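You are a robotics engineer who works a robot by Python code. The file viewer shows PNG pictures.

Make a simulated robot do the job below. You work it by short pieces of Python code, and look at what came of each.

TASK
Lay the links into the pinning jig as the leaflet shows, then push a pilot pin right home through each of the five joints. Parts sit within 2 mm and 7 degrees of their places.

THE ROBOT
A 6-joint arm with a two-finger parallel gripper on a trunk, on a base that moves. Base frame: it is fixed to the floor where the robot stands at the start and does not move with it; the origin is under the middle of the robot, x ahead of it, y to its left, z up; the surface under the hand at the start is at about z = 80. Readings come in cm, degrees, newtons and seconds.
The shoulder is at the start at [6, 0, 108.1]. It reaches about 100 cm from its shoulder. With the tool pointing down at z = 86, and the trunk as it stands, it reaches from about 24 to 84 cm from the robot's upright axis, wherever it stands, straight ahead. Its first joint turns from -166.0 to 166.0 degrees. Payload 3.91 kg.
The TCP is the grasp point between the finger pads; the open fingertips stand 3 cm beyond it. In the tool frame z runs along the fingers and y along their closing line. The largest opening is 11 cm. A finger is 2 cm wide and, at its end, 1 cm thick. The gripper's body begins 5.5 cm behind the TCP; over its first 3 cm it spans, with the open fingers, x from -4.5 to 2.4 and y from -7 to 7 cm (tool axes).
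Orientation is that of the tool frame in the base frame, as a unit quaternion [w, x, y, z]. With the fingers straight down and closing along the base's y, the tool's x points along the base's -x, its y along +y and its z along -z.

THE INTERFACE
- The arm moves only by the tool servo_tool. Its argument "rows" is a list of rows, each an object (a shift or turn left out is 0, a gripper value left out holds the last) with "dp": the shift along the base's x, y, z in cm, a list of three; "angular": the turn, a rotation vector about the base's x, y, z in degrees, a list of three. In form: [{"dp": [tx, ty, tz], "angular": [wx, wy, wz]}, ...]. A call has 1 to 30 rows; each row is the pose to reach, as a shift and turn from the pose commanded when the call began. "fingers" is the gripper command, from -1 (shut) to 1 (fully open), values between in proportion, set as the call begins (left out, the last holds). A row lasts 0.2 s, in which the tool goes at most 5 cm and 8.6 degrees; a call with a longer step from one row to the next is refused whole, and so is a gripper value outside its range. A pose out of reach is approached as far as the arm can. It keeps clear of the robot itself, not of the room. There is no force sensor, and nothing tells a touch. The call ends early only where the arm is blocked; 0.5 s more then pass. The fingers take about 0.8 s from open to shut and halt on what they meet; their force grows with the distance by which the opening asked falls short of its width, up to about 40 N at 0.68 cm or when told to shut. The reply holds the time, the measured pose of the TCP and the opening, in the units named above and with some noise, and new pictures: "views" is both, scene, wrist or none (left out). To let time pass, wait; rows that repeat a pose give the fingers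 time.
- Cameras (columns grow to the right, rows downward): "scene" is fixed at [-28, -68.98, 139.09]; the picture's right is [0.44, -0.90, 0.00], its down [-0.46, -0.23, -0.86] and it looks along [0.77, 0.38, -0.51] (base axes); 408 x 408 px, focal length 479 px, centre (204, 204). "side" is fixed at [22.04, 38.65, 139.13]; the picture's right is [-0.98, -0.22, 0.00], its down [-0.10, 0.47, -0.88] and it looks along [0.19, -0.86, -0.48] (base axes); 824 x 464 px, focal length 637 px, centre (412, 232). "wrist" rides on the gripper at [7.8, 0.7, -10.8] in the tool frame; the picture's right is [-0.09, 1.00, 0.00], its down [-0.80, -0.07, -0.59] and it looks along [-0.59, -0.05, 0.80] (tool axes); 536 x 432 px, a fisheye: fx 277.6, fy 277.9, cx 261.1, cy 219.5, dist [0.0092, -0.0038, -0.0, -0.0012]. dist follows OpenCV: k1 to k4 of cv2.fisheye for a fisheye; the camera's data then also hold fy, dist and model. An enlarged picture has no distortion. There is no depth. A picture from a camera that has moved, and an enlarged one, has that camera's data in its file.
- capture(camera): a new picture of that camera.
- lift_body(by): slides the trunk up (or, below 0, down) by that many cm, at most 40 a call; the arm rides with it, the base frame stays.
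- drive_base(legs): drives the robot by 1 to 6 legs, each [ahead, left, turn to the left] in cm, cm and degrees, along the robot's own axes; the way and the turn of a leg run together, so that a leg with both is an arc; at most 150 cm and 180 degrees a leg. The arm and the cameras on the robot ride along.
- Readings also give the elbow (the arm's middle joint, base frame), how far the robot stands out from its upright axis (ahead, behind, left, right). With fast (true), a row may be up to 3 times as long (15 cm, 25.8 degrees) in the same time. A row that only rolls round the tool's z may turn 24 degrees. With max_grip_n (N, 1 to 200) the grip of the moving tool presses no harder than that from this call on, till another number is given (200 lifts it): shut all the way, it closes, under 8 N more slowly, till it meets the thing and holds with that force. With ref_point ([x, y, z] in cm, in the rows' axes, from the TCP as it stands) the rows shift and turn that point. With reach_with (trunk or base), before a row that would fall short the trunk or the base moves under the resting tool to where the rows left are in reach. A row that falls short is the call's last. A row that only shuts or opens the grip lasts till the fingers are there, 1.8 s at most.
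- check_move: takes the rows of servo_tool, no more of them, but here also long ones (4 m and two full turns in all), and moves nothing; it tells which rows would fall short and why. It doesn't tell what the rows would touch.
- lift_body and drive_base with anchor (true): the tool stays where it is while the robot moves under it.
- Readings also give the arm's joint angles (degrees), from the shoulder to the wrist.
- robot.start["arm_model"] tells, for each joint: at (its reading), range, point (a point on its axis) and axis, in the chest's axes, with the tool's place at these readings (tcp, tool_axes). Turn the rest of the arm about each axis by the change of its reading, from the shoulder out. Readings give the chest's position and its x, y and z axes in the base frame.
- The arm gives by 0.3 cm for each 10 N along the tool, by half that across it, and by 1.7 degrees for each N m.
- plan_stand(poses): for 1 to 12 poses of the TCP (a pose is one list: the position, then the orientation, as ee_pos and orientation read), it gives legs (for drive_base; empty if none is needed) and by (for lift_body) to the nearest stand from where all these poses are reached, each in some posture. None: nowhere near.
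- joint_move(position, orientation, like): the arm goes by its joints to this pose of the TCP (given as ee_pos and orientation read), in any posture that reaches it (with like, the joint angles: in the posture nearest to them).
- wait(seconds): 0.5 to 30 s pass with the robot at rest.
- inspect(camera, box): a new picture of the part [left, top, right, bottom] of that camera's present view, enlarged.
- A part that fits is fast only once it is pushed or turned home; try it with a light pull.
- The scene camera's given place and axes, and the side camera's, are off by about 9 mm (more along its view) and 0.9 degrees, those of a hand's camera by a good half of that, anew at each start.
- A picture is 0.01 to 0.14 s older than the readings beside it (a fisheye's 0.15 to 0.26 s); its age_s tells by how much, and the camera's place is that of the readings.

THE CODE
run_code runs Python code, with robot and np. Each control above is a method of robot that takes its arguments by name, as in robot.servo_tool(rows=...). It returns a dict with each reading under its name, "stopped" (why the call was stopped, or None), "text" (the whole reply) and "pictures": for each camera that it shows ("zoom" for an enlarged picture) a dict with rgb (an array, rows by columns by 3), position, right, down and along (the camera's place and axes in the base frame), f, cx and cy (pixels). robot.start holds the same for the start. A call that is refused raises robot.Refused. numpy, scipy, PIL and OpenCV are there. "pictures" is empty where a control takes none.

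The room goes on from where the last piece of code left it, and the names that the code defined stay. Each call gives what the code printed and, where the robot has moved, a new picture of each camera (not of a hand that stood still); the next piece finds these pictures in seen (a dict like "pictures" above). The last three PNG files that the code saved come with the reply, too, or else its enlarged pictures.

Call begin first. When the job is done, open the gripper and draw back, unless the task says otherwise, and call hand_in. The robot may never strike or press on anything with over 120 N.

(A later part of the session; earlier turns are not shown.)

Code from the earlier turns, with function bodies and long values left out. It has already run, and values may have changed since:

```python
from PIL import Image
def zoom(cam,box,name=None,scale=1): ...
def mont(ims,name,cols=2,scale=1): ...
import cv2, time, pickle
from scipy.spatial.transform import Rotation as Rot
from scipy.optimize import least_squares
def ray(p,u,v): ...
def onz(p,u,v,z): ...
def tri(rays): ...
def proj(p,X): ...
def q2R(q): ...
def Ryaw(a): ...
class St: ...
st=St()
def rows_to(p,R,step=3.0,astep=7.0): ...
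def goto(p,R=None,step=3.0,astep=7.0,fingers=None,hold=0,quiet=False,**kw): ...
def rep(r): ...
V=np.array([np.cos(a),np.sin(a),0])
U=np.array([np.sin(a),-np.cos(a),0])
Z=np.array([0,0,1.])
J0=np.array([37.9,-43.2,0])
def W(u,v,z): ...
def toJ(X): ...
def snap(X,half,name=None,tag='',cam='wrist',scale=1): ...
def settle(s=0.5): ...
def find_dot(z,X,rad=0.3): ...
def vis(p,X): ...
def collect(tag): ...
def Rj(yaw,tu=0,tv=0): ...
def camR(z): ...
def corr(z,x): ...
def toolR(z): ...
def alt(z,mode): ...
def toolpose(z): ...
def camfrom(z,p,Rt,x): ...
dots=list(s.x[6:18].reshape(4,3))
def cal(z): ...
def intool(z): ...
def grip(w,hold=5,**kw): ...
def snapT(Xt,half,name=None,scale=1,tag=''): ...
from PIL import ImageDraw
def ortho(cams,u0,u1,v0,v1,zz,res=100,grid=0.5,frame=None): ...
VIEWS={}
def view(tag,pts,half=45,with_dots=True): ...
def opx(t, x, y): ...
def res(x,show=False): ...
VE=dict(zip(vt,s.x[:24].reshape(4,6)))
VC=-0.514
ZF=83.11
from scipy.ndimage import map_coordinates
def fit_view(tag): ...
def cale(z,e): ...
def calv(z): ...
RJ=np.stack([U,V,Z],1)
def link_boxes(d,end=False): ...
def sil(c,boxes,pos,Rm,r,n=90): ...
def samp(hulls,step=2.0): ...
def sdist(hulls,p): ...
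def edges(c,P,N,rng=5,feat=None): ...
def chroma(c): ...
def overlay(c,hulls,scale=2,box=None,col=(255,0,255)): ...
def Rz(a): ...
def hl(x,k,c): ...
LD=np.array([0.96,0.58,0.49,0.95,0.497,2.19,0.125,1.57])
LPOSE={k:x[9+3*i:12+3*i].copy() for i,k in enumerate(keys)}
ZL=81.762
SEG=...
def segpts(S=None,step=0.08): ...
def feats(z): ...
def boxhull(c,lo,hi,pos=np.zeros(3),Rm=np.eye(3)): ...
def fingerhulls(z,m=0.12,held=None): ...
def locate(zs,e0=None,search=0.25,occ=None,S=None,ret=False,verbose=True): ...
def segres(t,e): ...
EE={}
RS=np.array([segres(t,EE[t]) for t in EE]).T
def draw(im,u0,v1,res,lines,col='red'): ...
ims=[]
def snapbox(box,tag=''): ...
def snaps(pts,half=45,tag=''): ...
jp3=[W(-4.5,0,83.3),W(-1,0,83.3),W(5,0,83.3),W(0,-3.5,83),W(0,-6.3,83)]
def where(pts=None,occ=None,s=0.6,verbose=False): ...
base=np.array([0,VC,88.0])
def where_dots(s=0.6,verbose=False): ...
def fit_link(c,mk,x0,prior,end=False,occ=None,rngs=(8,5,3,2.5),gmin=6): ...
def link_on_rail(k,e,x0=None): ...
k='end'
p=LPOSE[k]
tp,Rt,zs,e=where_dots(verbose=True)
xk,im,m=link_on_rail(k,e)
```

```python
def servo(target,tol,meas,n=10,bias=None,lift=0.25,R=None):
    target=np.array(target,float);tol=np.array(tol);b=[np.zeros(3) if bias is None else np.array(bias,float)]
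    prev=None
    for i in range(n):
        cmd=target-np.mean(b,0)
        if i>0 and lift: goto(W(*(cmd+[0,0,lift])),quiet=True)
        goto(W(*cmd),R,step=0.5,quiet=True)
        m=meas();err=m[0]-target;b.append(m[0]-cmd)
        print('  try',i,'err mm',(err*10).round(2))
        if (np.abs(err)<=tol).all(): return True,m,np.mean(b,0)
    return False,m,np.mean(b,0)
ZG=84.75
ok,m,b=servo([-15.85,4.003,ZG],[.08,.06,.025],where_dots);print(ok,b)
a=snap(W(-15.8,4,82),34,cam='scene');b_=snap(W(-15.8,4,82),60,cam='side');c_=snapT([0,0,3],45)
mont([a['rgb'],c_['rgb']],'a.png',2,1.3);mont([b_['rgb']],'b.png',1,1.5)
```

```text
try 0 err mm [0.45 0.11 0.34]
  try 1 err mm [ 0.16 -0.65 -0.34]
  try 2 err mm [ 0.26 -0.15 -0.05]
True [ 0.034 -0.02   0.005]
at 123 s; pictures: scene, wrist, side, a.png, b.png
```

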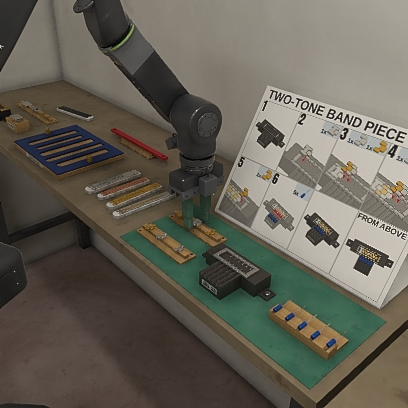

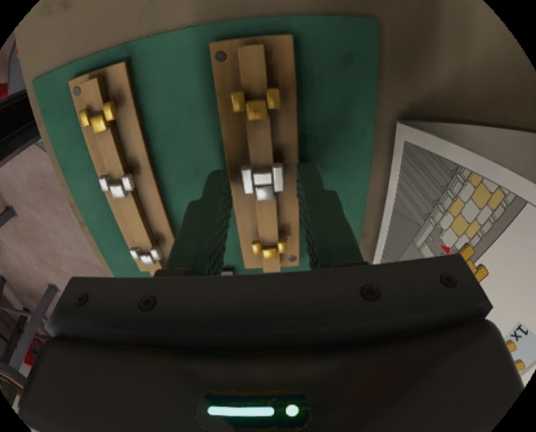

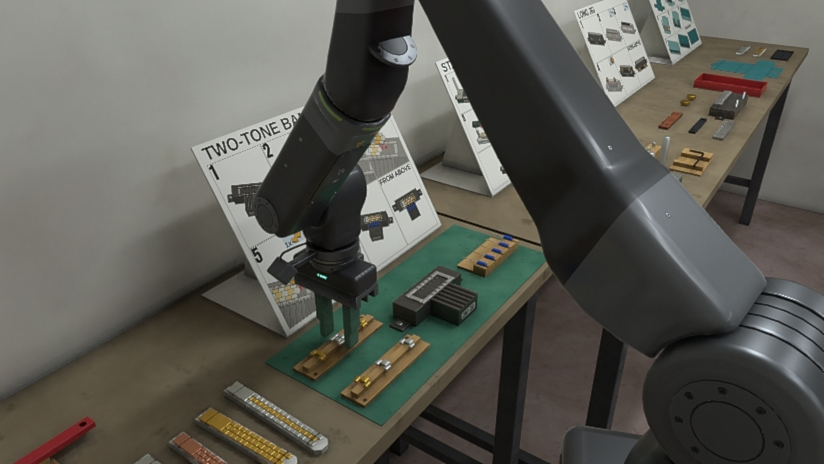

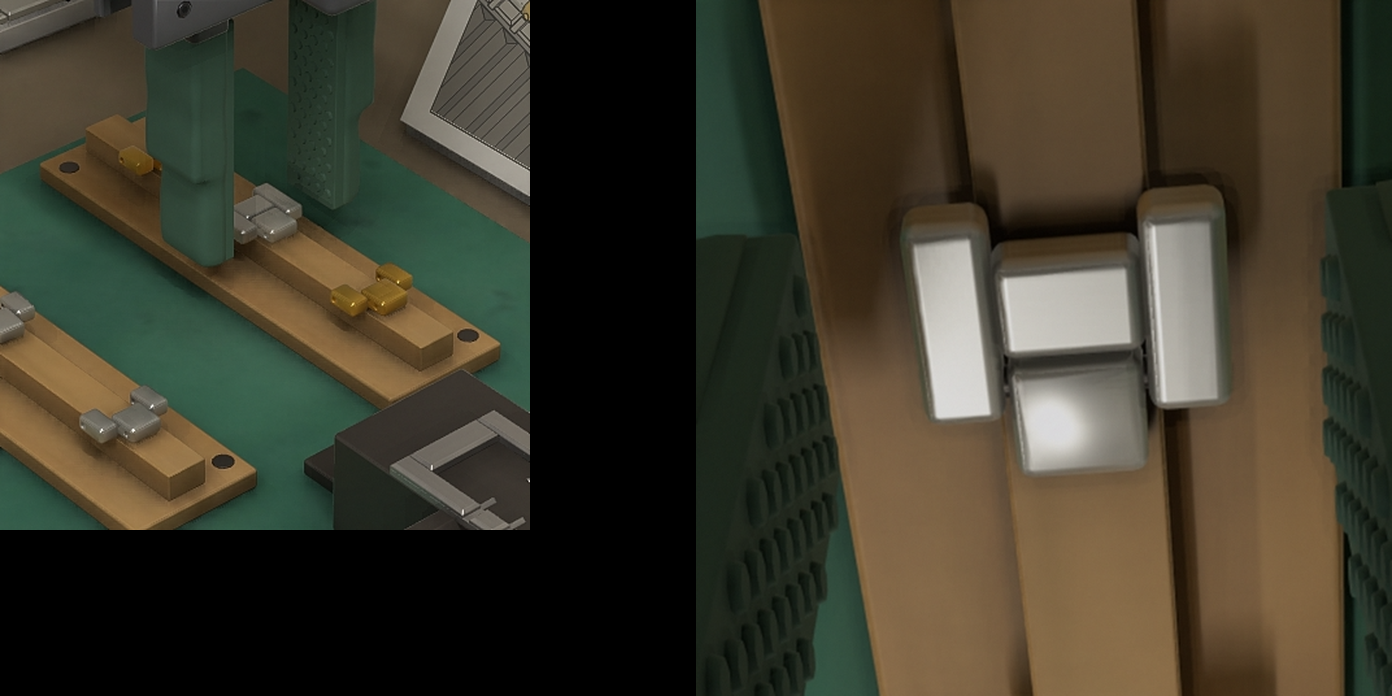

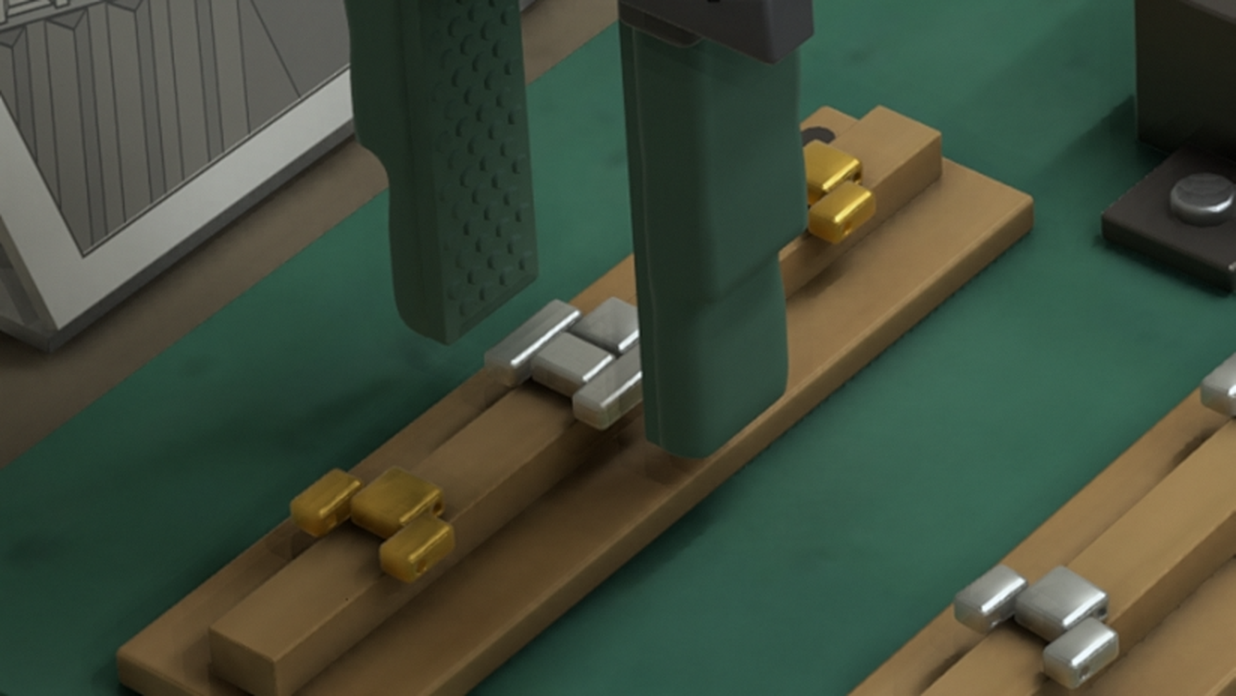

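```python
def close(n=7):
    r=robot.servo_tool(rows=[{'dp':[0,0,0]}]*8,fingers=-1,max_grip_n=n);st.last=r;r=settle(0.5);return r['width']
RT90=np.diag([-1.,1,-1])  # link axes (u,v,z) in tool axes when the hand is at yaw -90
def mkheld(x): return np.array(x[:3]),RT90@Rot.from_rotvec(x[3:6],degrees=True).as_matrix()
def held(x0,end=False,prior=(.15,.08,.004,1.5,1,3)):
    z=snapbox([218,142,308,214]);c=intool(z)
    x,H,m=fit_link(c,mkheld,x0,prior,end,occ=None,rngs=(6,4,2.5))
    return x,overlay(c,H,2,220),m,z
print(close(7))
tp,Rt,zs,e=where_dots(verbose=True);print(tp)
x0=[tp[0]-LPOSE['end'][0],0,tp[2]-ZL,0,0,0]
xh,im1,m,z1=held(x0,True);print(x0,xh,m)
goto(st.p+[0,0,1.5],step=0.3);settle()
xh2,im2,m,z2=held(xh,True);print(xh2,m,st.last['width'])
mont([im1,im2],'a.png',2,0.9)
b_=snap(W(-15.8,4,83),60,cam='side');mont([b_['rgb']],'b.png',1,1.5)
```

```text
2.16
  dots 2 res 0.57 [-0.043  0.014  0.013]
[-15.831   3.954  84.694]
[np.float64(-0.03706981334249271), 0, np.float64(2.932124407843176), 0, 0, 0] [-0.067  0.004  2.932 -0.108  0.568 -0.128] 0.45819261540054146
t 129.1 cmd [ 47.712 -30.086  86.244] err [-0.032  0.176  0.146] rot err [-0.032  0.254  0.012] w 2.16
[-0.069  0.002  2.933 -0.076  0.972  0.079] 0.4355251735873236 2.16
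at 130 s; pictures: scene, wrist, side, a.png, b.png
```

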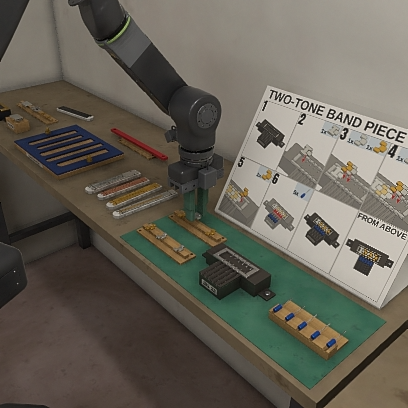

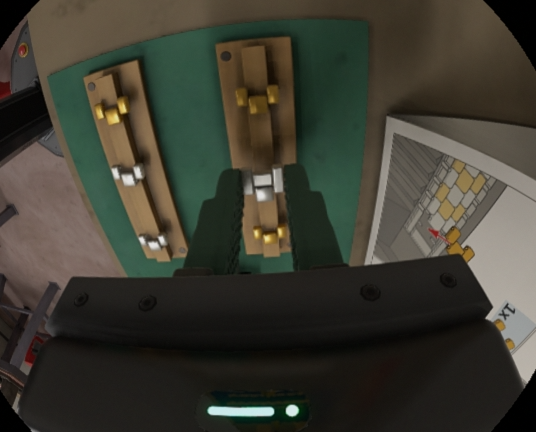

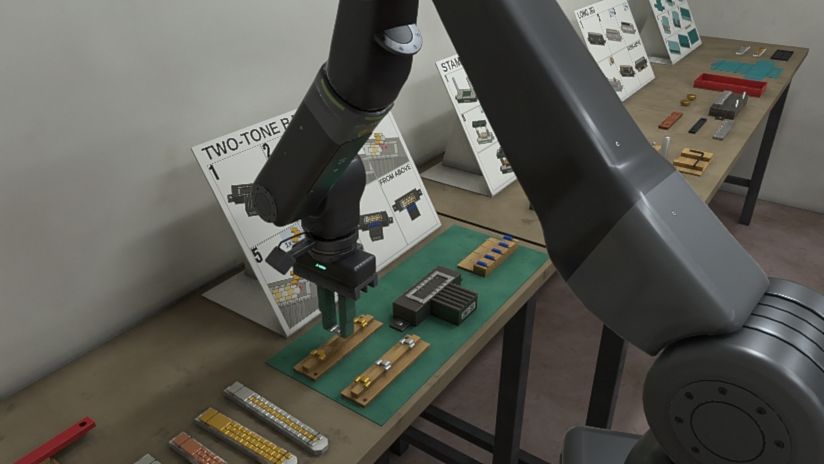

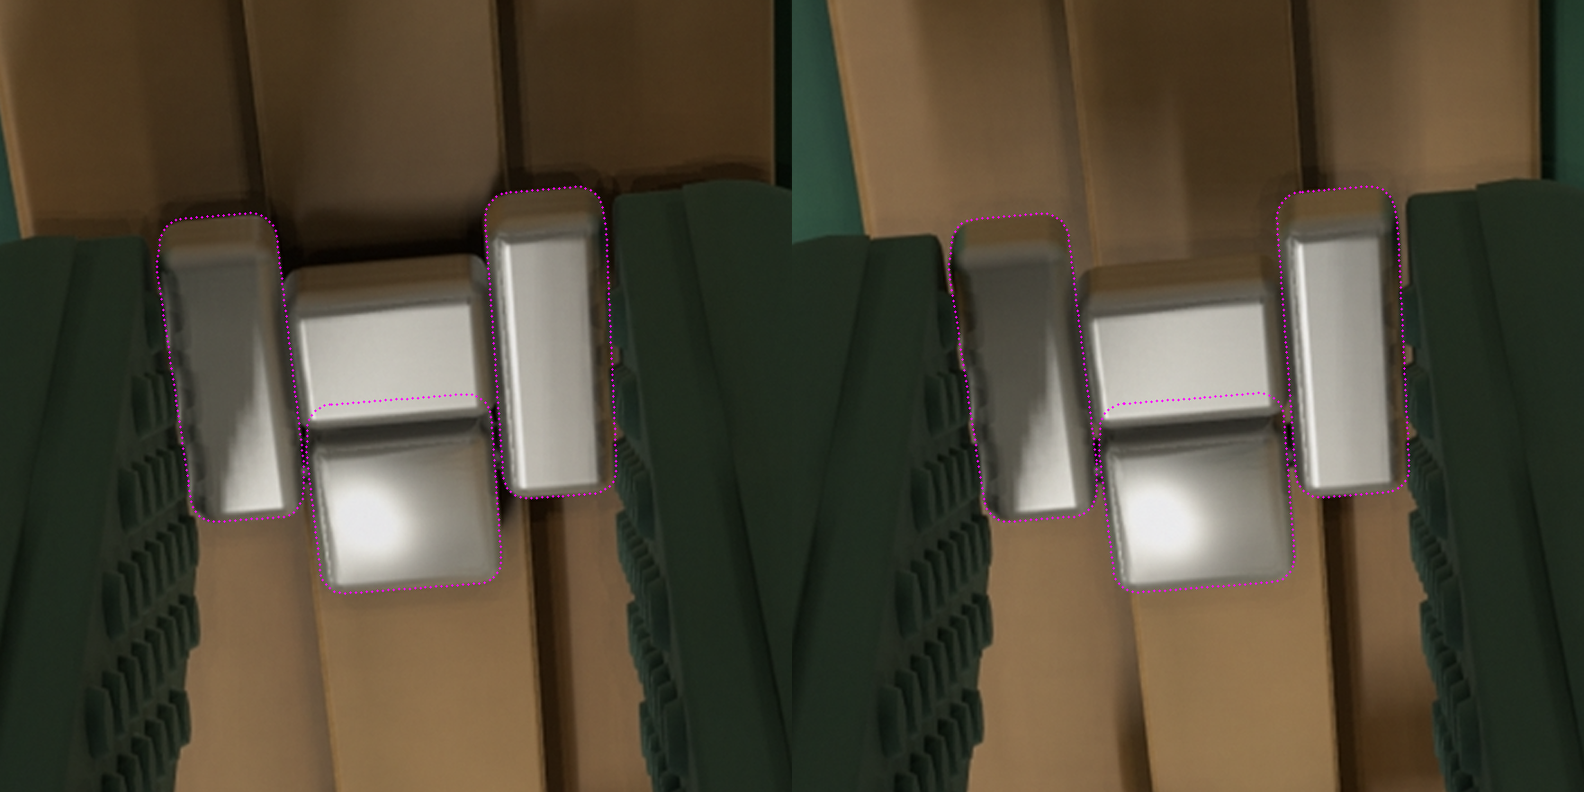

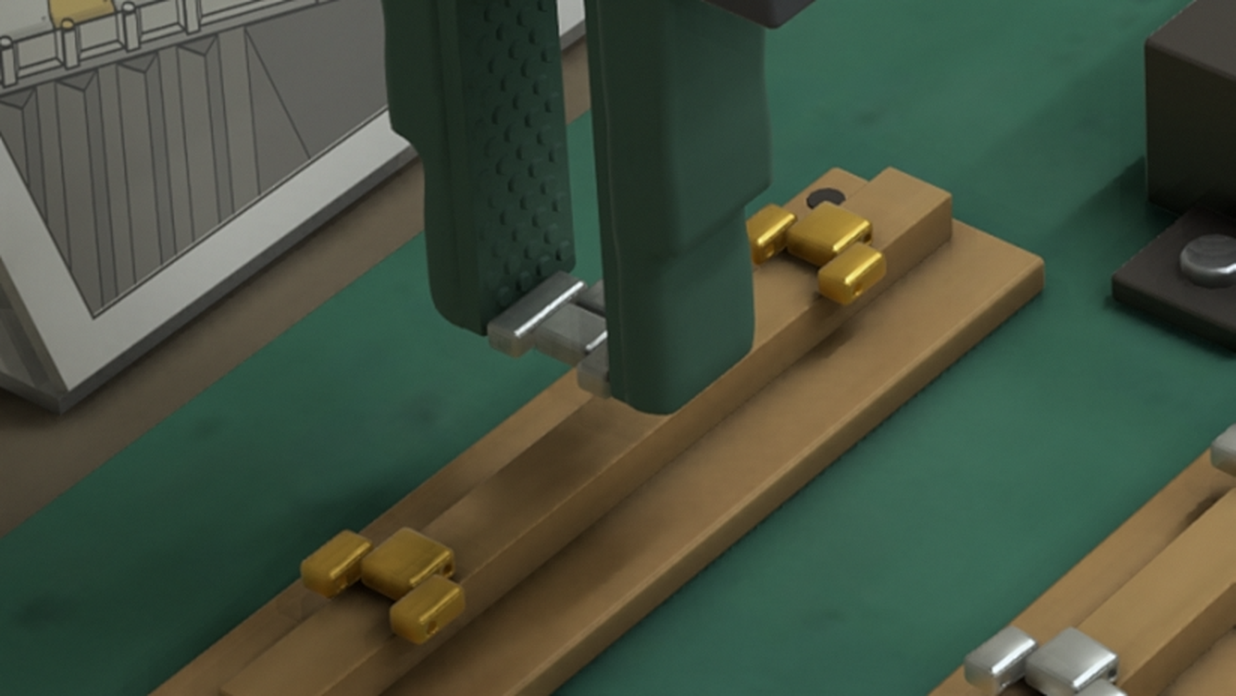

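```python
def cell(k): return -1.822+k   # k=0 end link
def linkworld(xh,tp,Rt):
    pos,Rm=mkheld(xh);return toJ(W(*tp)+Rt@pos),Rot.from_matrix(RJ.T@Rt@Rm).as_rotvec(degrees=True)
def show(name='a.png',u=0,zc=83.5):
    a=snap(W(u,VC,zc),34,cam='scene');b=snap(W(u,VC,zc),68,cam='side');c=snapbox([218,130,308,202])
    B=b['rgb'][:,144:680]
    M=Image.new('RGB',(1608,1072))
    M.paste(Image.fromarray(c['rgb']).resize((1072,1072),Image.LANCZOS),(0,0))
    M.paste(Image.fromarray(a['rgb'][74:334,74:334]).resize((536,536),Image.LANCZOS),(1072,0))
    M.paste(Image.fromarray(b['rgb'][72:392,252:572]).resize((536,536),Image.LANCZOS),(1072,536))
    M.save(name)
goto(st.p+[0,0,2.5],step=1,quiet=True)
tgt=np.array([cell(0)+xh2[0],VC-xh2[1],86.8])
goto(W(tgt[0],tgt[1],88.7),step=1.5,quiet=True)
goto(W(*tgt),step=0.4)
tp,Rt,zs,e=where(verbose=True);xh,im,m,_=held(xh2,True);print(tp-tgt,xh,m,linkworld(xh,tp,Rt))
show(u=-2)
```

```text
t 134.4 cmd [ 38.15  -41.256  86.8  ] err [-0.04   0.146  0.03 ] rot err [-0.032  0.254  0.012] w 2.16
  locate n 562 med 0.25 e(uvz) [ 0.034  0.042 -0.064] yaw 0.06
[-0.018 -0.019  0.004] [-0.043  0.012  2.933  0.262  3.376  0.317] 0.7413081889730468 (array([-1.858, -0.532, 83.871]), array([0.081, 3.221, 0.463]))
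at 135 s; pictures: scene, wrist, side, a.png
```

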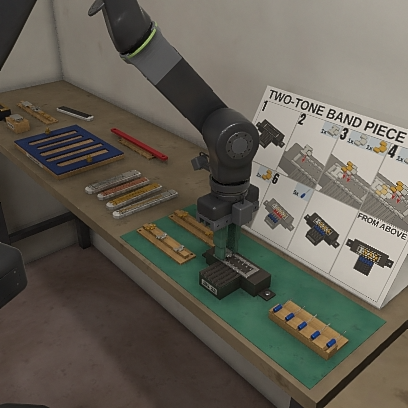

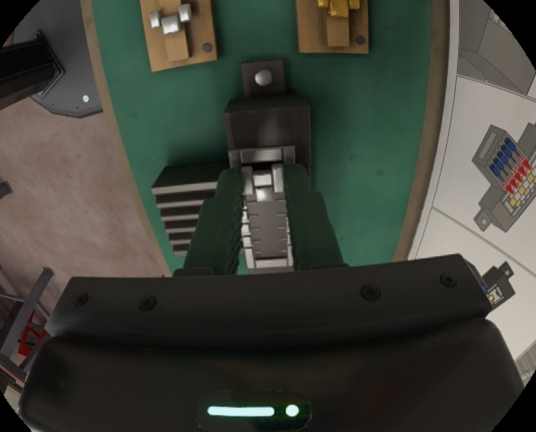

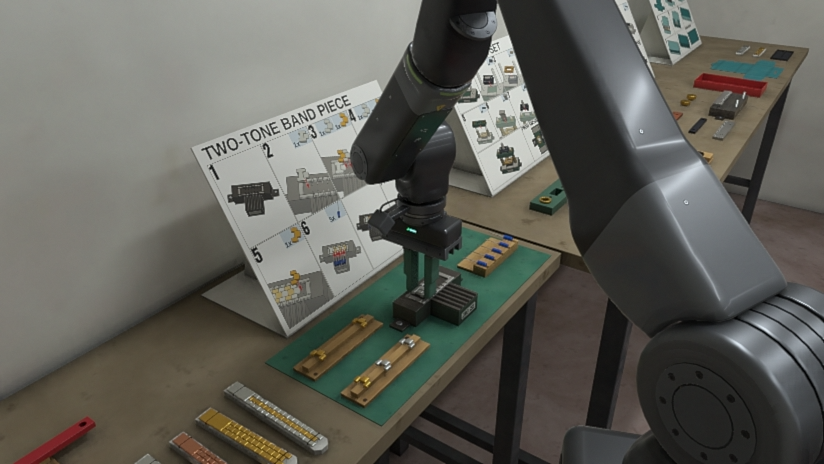

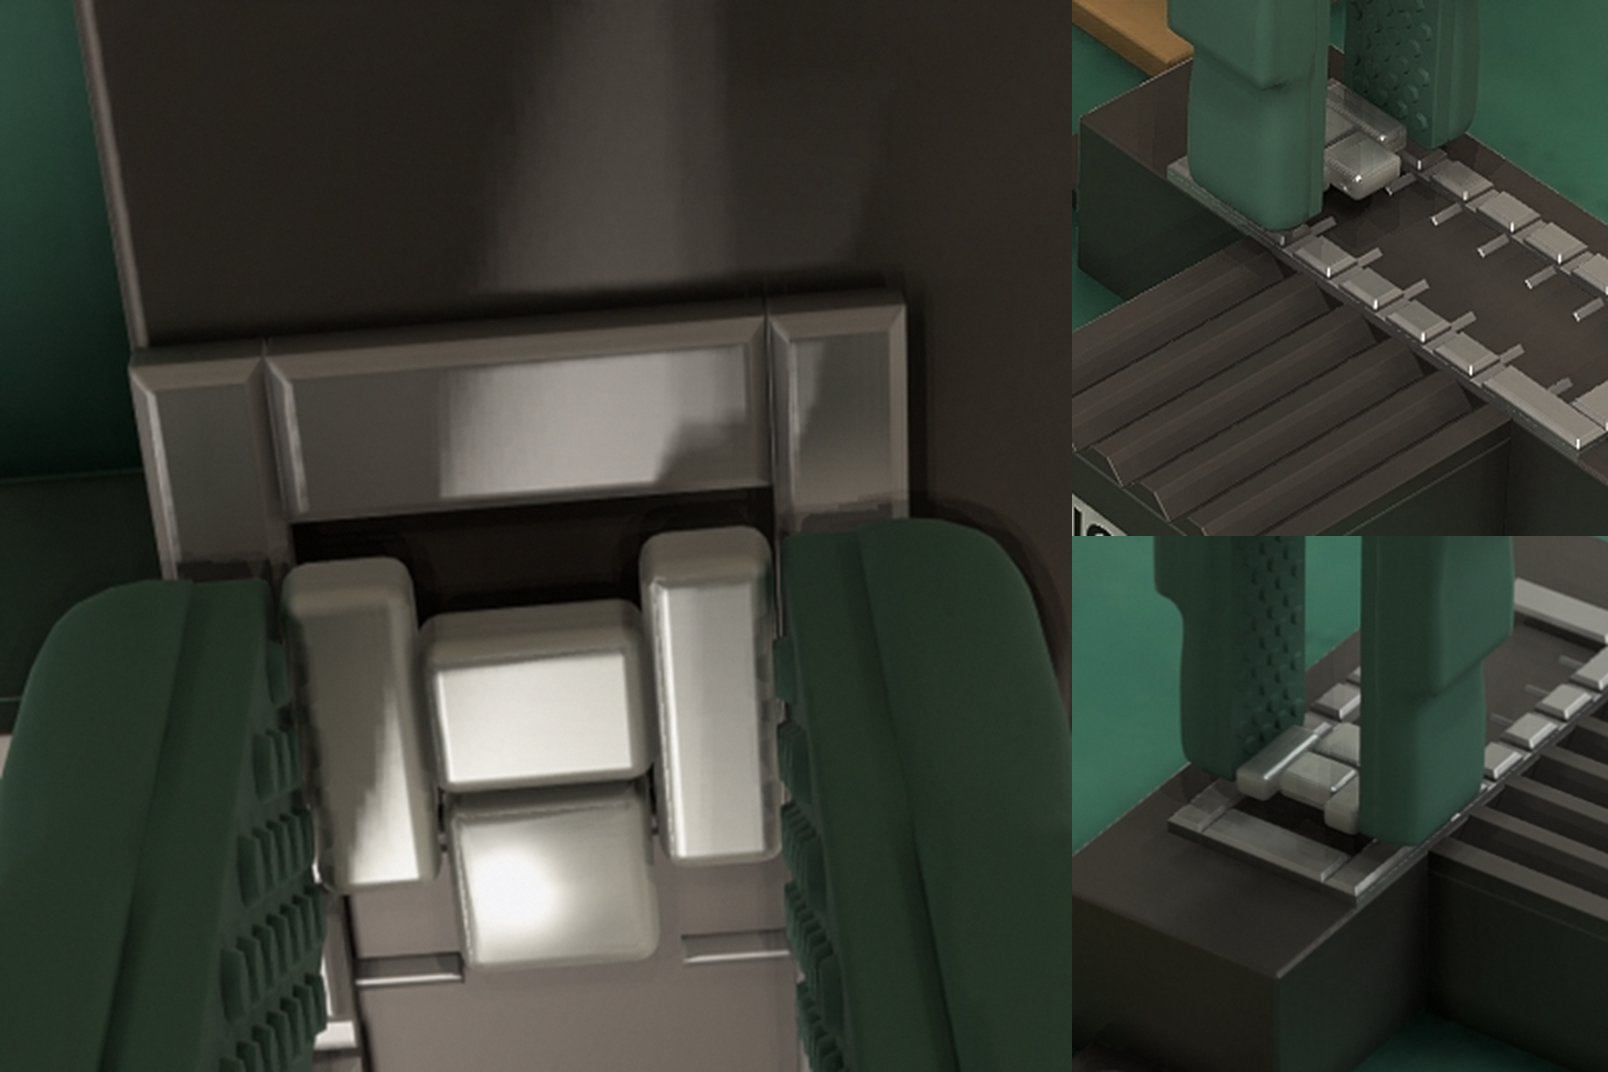

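```python
def heldover(x,end=False):
    z=snapbox([218,142,308,214]);c=intool(z);return overlay(c,sil(c,link_boxes(LD,end),*mkheld(x),LD[6],n=36),2,220)
im0=heldover(xh2,True)
tgt=np.array([cell(0)+xh2[0]+0.01,VC-xh2[1],86.50])
ok,m,b=servo(tgt,[.03,.03,.05],where,n=5,bias=[0,-.02,0]);print(ok,b,linkworld(xh2,m[0],m[1]))
mont([im0,heldover(xh2,True)],'b.png',2,0.9)
show(u=-2)
```

```text
try 0 err mm [-0.53 -0.45  0.74]
  try 1 err mm [-0.61 -0.06  0.11]
  try 2 err mm [-0.25  0.07  0.66]
  try 3 err mm [ 0.51 -0.09 -0.18]
  try 4 err mm [ 0.06  0.69 -0.2 ]
False [-0.042 -0.033  0.05 ] (array([-1.799, -0.452, 83.548]), array([-0.219,  0.837,  0.244]))
at 143 s; pictures: scene, wrist, side, b.png, a.png
```

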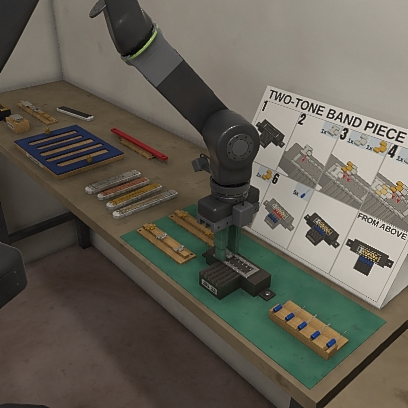

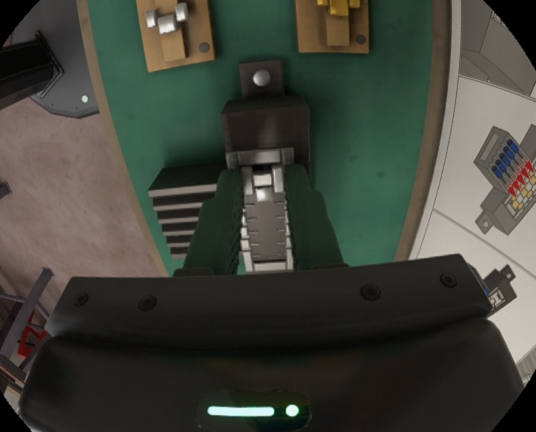

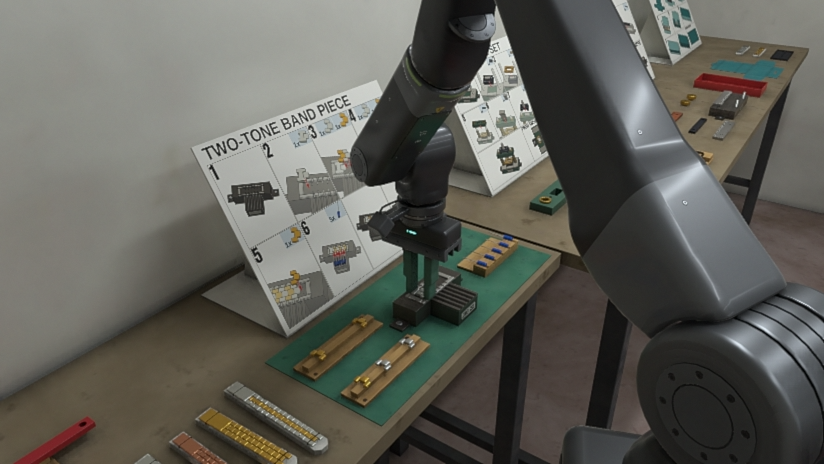

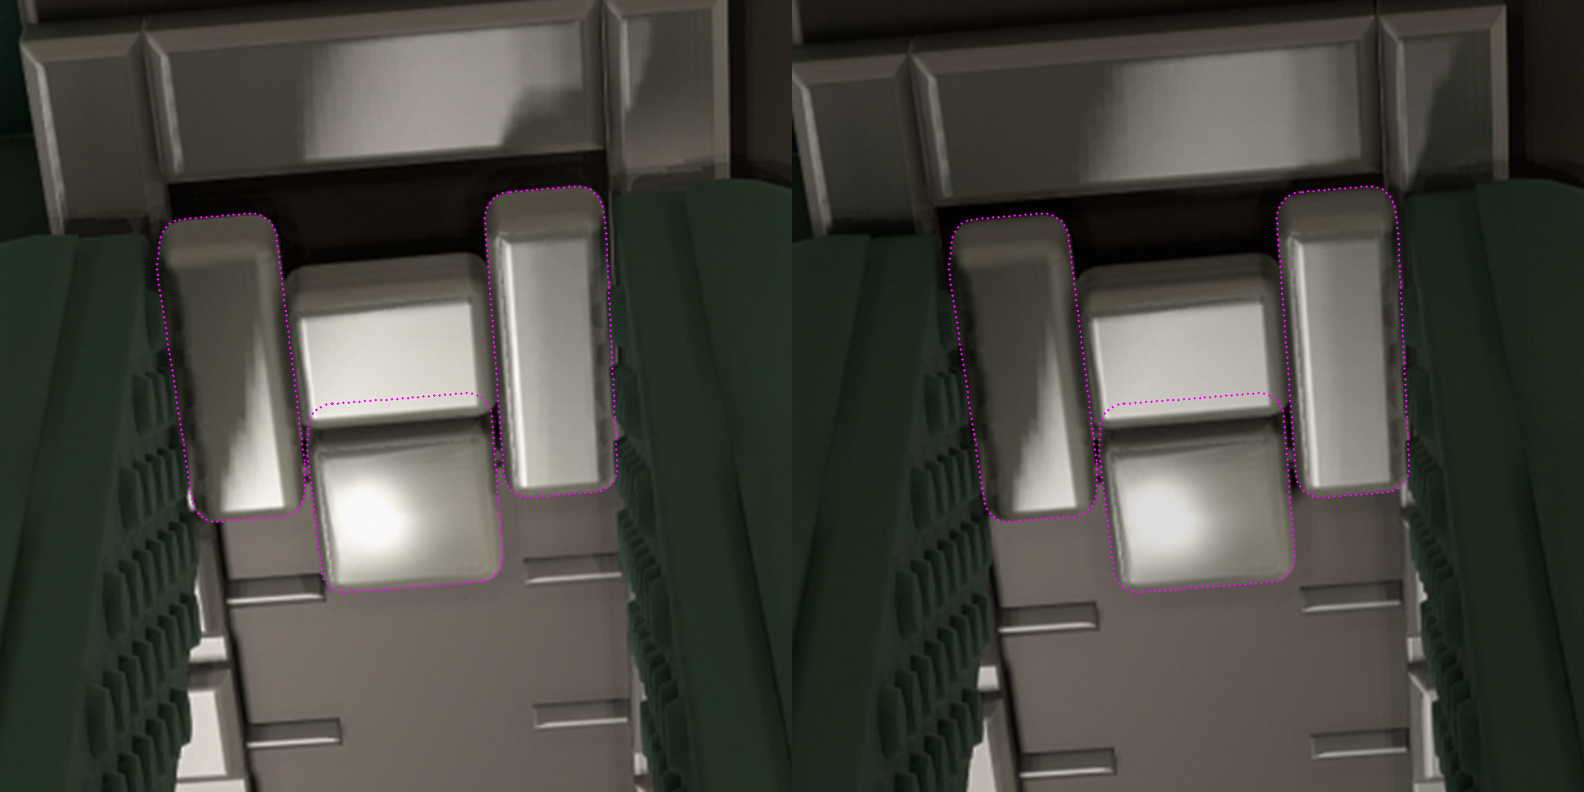

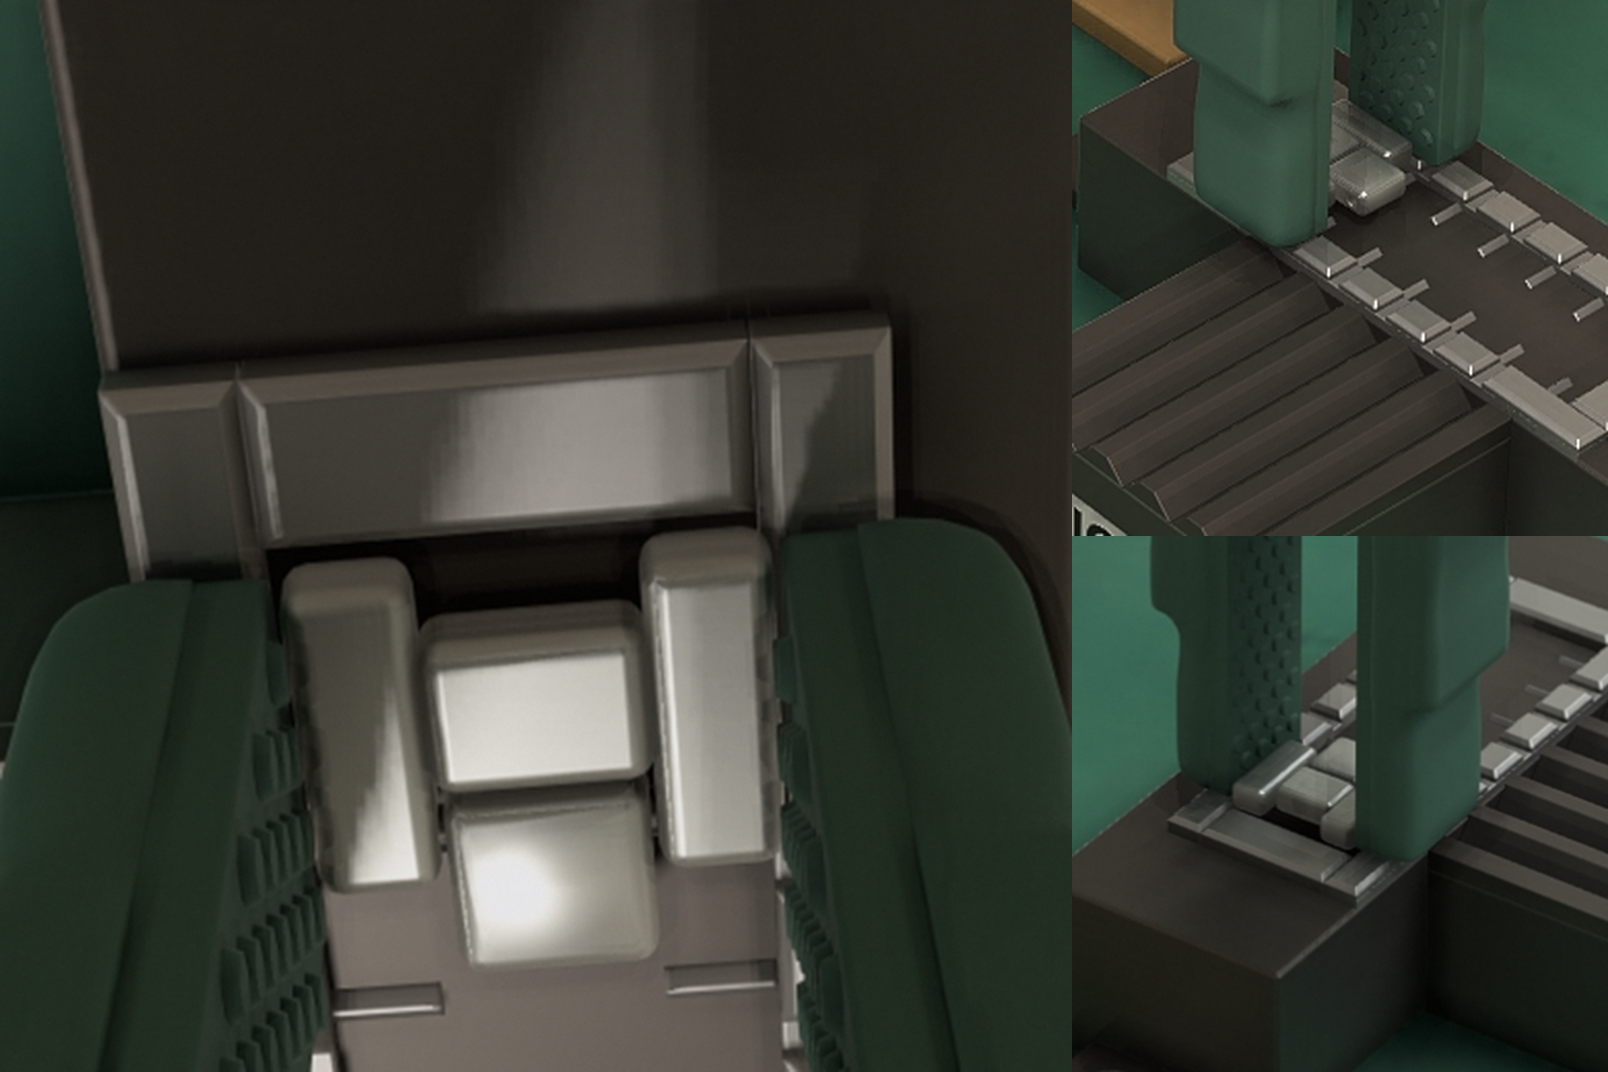

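```python
def servo(target,tol,meas,n=10,bias=None,lift=0.2,R=None,first_lift=False,w0=3):
    target=np.array(target,float);tol=np.array(tol);b=[np.zeros(3) if bias is None else np.array(bias,float)]*w0
    for i in range(n):
        cmd=target-np.mean(b,0)
        if (i>0 or first_lift) and lift: goto(W(*(cmd+[0,0,lift])),quiet=True)
        goto(W(*cmd),R,step=0.5,quiet=True)
        m=meas();err=m[0]-target;b.append(m[0]-cmd)
        print('  try',i,'err mm',(err*10).round(2))
        if (np.abs(err)<=tol).all(): return True,m,np.mean(b,0)
    return False,m,np.mean(b,0)
tgt=np.array([cell(0)+xh2[0],VC-xh2[1],86.49])
ok,m,b=servo(tgt,[.03,.03,.05],where,n=10,bias=[-.04,-.033,.04],first_lift=True,w0=5);print(ok,b,linkworld(xh2,m[0],m[1]))
if ok:
    print(grip(3.0,hold=6));settle()
show(u=-2)
```

```text
try 0 err mm [ 0.19 -0.29 -0.1 ]
True [-0.037 -0.038  0.038] (array([-1.801, -0.545, 83.547]), array([-0.136,  0.928,  0.308]))
3.06
at 147 s; pictures: scene, wrist, side, a.png
```

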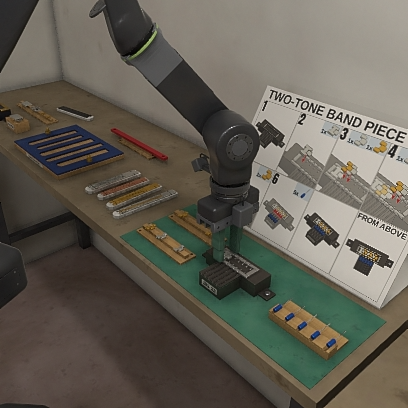

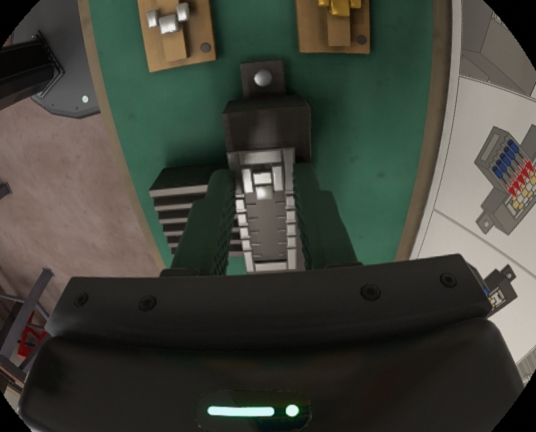

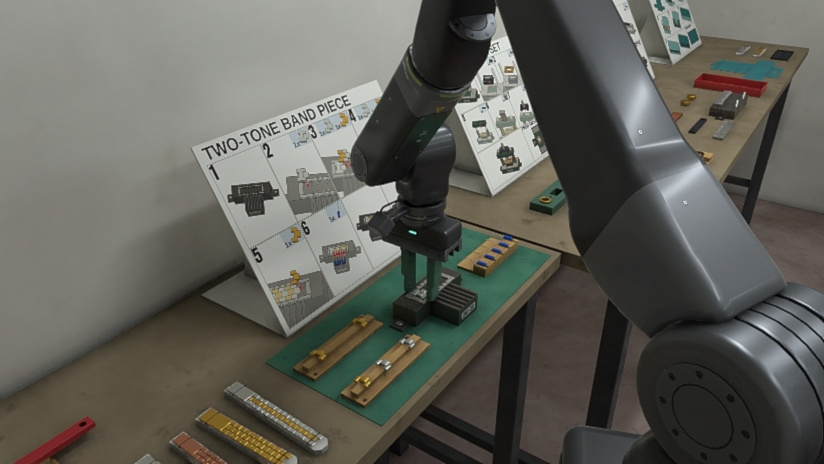

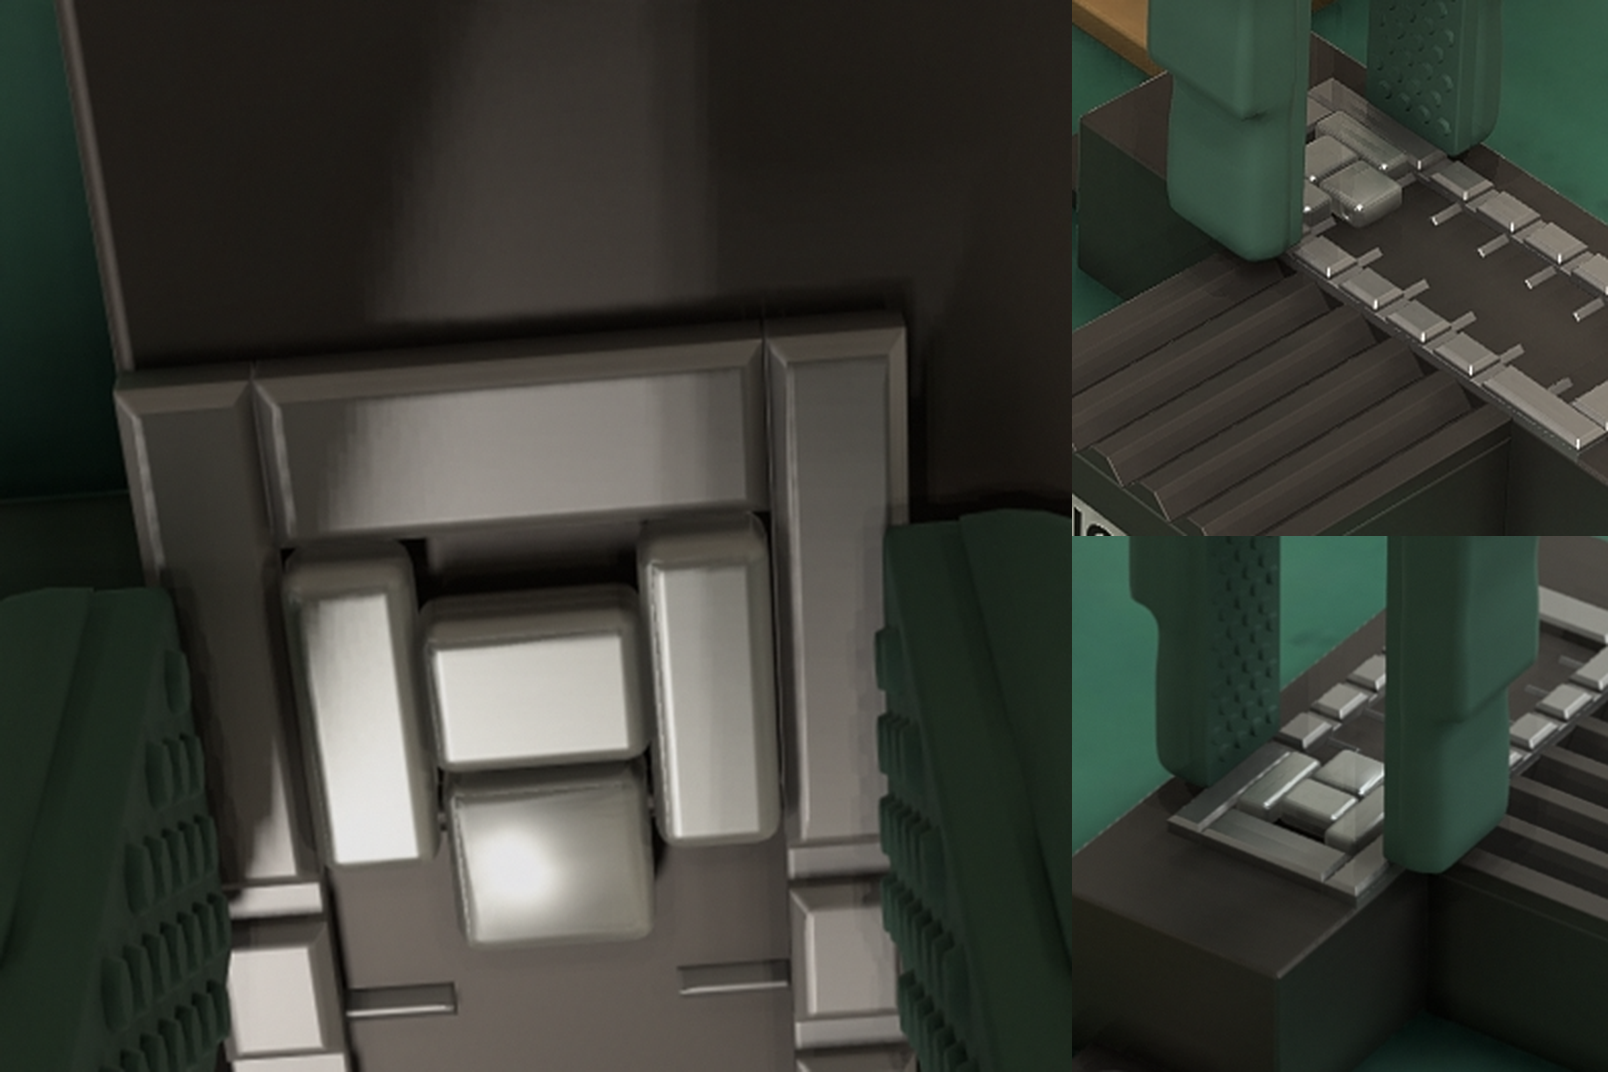

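```python
ZS=ZF+0.25
def seatover(c,ks,box=None,sc=2):
    im=cv2.resize(c['rgb'],None,fx=sc,fy=sc,interpolation=cv2.INTER_CUBIC)
    for k in ks:
        P,N=samp(sil(c,link_boxes(LD,k==0),W(cell(k),VC,ZS),RJ,LD[6],n=36),4)
        for p in P: cv2.circle(im,(int(p[0]*sc),int(p[1]*sc)),1,(255,0,255),-1)
    return im
def crop(im,c,X,h,sc=2):
    m=proj(c,X)[0]*sc;x0=int(np.clip(m[0]-h,0,im.shape[1]-2*h));y0=int(np.clip(m[1]-h,0,im.shape[0]-2*h));return im[y0:y0+2*h,x0:x0+2*h]
def check(k):
    tp,Rt,zs,e=where(verbose=True);X=W(cell(k),VC,ZS);c=cale(snaps([X])[0],e)
    return crop(seatover(c,[k]),c,X,390),c
i1,_=check(0)
goto(st.p+[0,0,2],step=0.7,quiet=True)
goto(W(cell(0)+6.5,VC,88),quiet=True)
i2,_=check(0)
mont([i1,i2],'a.png',2)
def over_link(k,off=0.55):
    p=LPOSE[k]
    goto(np.r_[st.p[:2],88.5],quiet=True);grip(3.4)
    goto(W(p[0]+off,p[1],88.5),Rj(-90),quiet=True)
    goto(W(p[0]+off,p[1],86),step=1.5,quiet=True)
    tp,Rt,zs,e=where_dots(verbose=True)
    xk,im,m=link_on_rail(k,e);print(k,xk,m,'was',LPOSE[k]);Image.fromarray(im).save('b.png');return xk
xk=over_link('gA1')
```

```text
locate n 357 med 0.25 e(uvz) [ 0.05   0.001 -0.035] yaw 0.11
  locate n 1066 med 0.47 e(uvz) [ 0.058 -0.044  0.008] yaw 0.02
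  dots 3 res 0.55 [-0.005 -0.029  0.033]
gA1 [-11.299   4.002  -0.075] 0.46258526440856174 was [-11.305   3.992  -0.009]
at 155 s; pictures: scene, wrist, side, a.png, b.png
```

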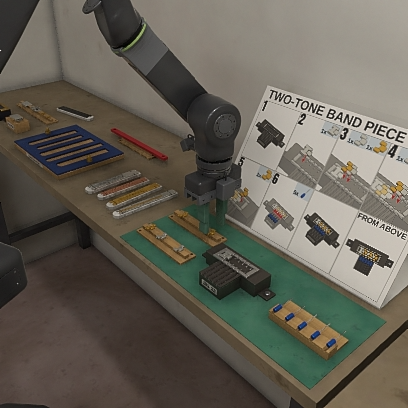

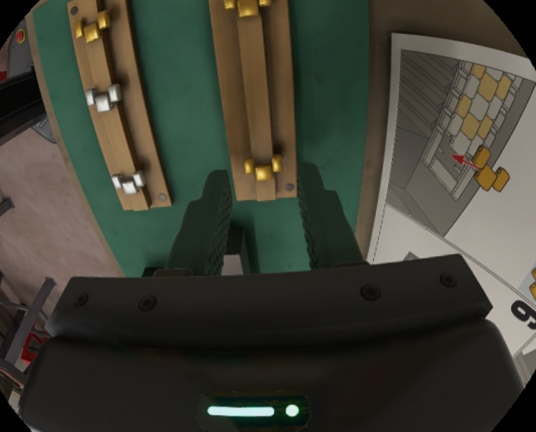

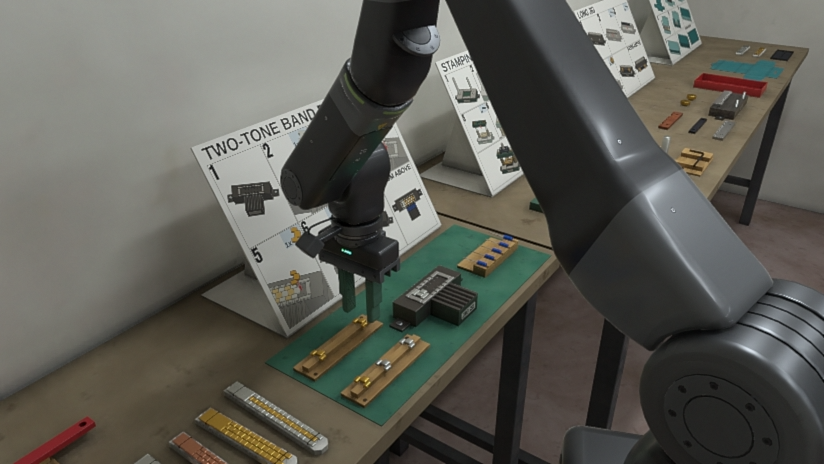

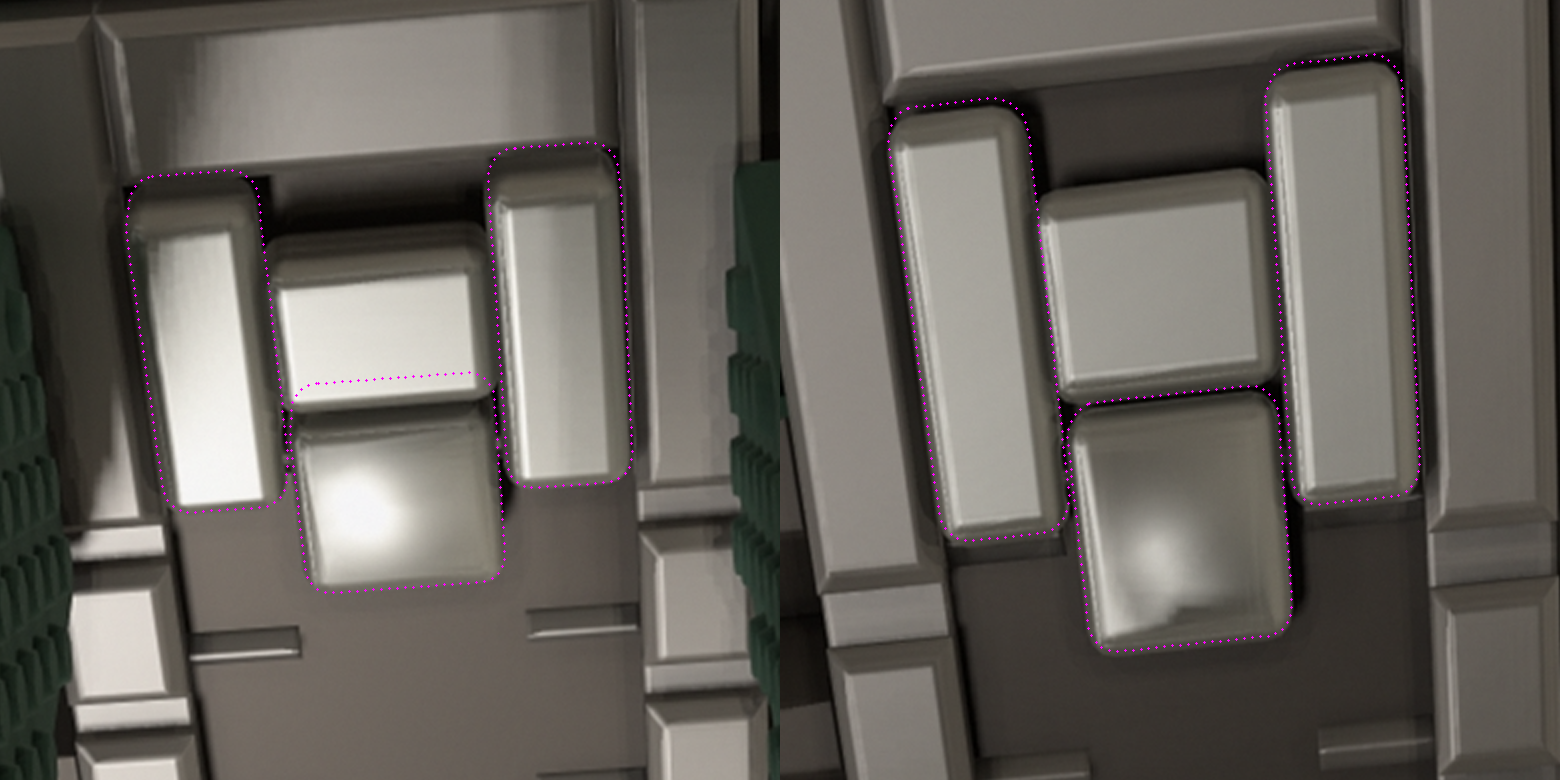

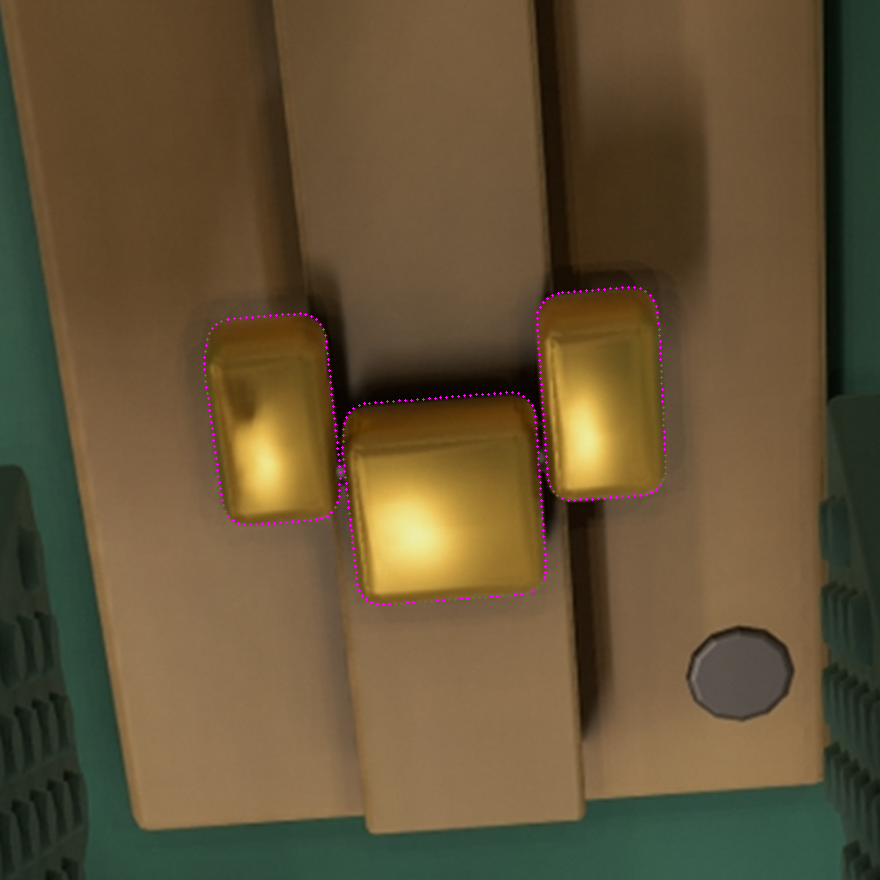

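```python
def pick(k,xk,off=0.53,bias=(0,0,0)):
    LPOSE[k]=xk;a=np.radians(xk[2])
    R=Rj(-90+xk[2]);t=[xk[0]+off*np.cos(a),xk[1]+off*np.sin(a),ZG]
    goto(W(t[0],t[1],85.3),R,step=0.5,quiet=True)
    ok,m,b=servo(t,[.06,.06,.025],where_dots,bias=bias,n=12)
    if not ok: raise RuntimeError('no landing')
    tp0=m[0]
    print('width',close(7))
    tp,Rt,zs,e=where_dots(verbose=True);print('before',tp0,'after',tp)
    zt=(tp[2]+tp0[2])/2-ZL
    x0=[(tp[0]-xk[0])*np.cos(a)+(tp[1]-xk[1])*np.sin(a),0,zt,0,0,0]
    xh,im1,m,z1=held(x0);print(np.round(x0,3),xh,m)
    goto(st.p+[0,0,1.5],step=0.3,quiet=True);settle()
    xh2,im2,m,z2=held(xh);print(xh2,m,st.last['width'])
    mont([im1,im2],'a.png',2,0.9)
    b_=snap(W(xk[0],xk[1],83),60,cam='side');mont([b_['rgb']],'b.png',1,1.2)
    return xh2
xh=pick('gA1',xk)
```

```text
try 0 err mm [ 0.27 -0.9   0.87]
  try 1 err mm [ 0.28 -0.51  0.14]
width 2.2
  dots 2 res 1.31 [ 0.028 -0.026  0.078]
before [-10.741   3.95   84.764] after [-10.717   3.991  84.776]
[0.581 0.    3.008 0.    0.    0.   ] [0.555 0.003 3.008 1.587 0.694 0.302] 0.42545661856087
[ 0.549  0.003  3.009  0.204  1.684 -0.156] 0.4460475669340576 2.2
at 165 s; pictures: scene, wrist, side, a.png, b.png
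```

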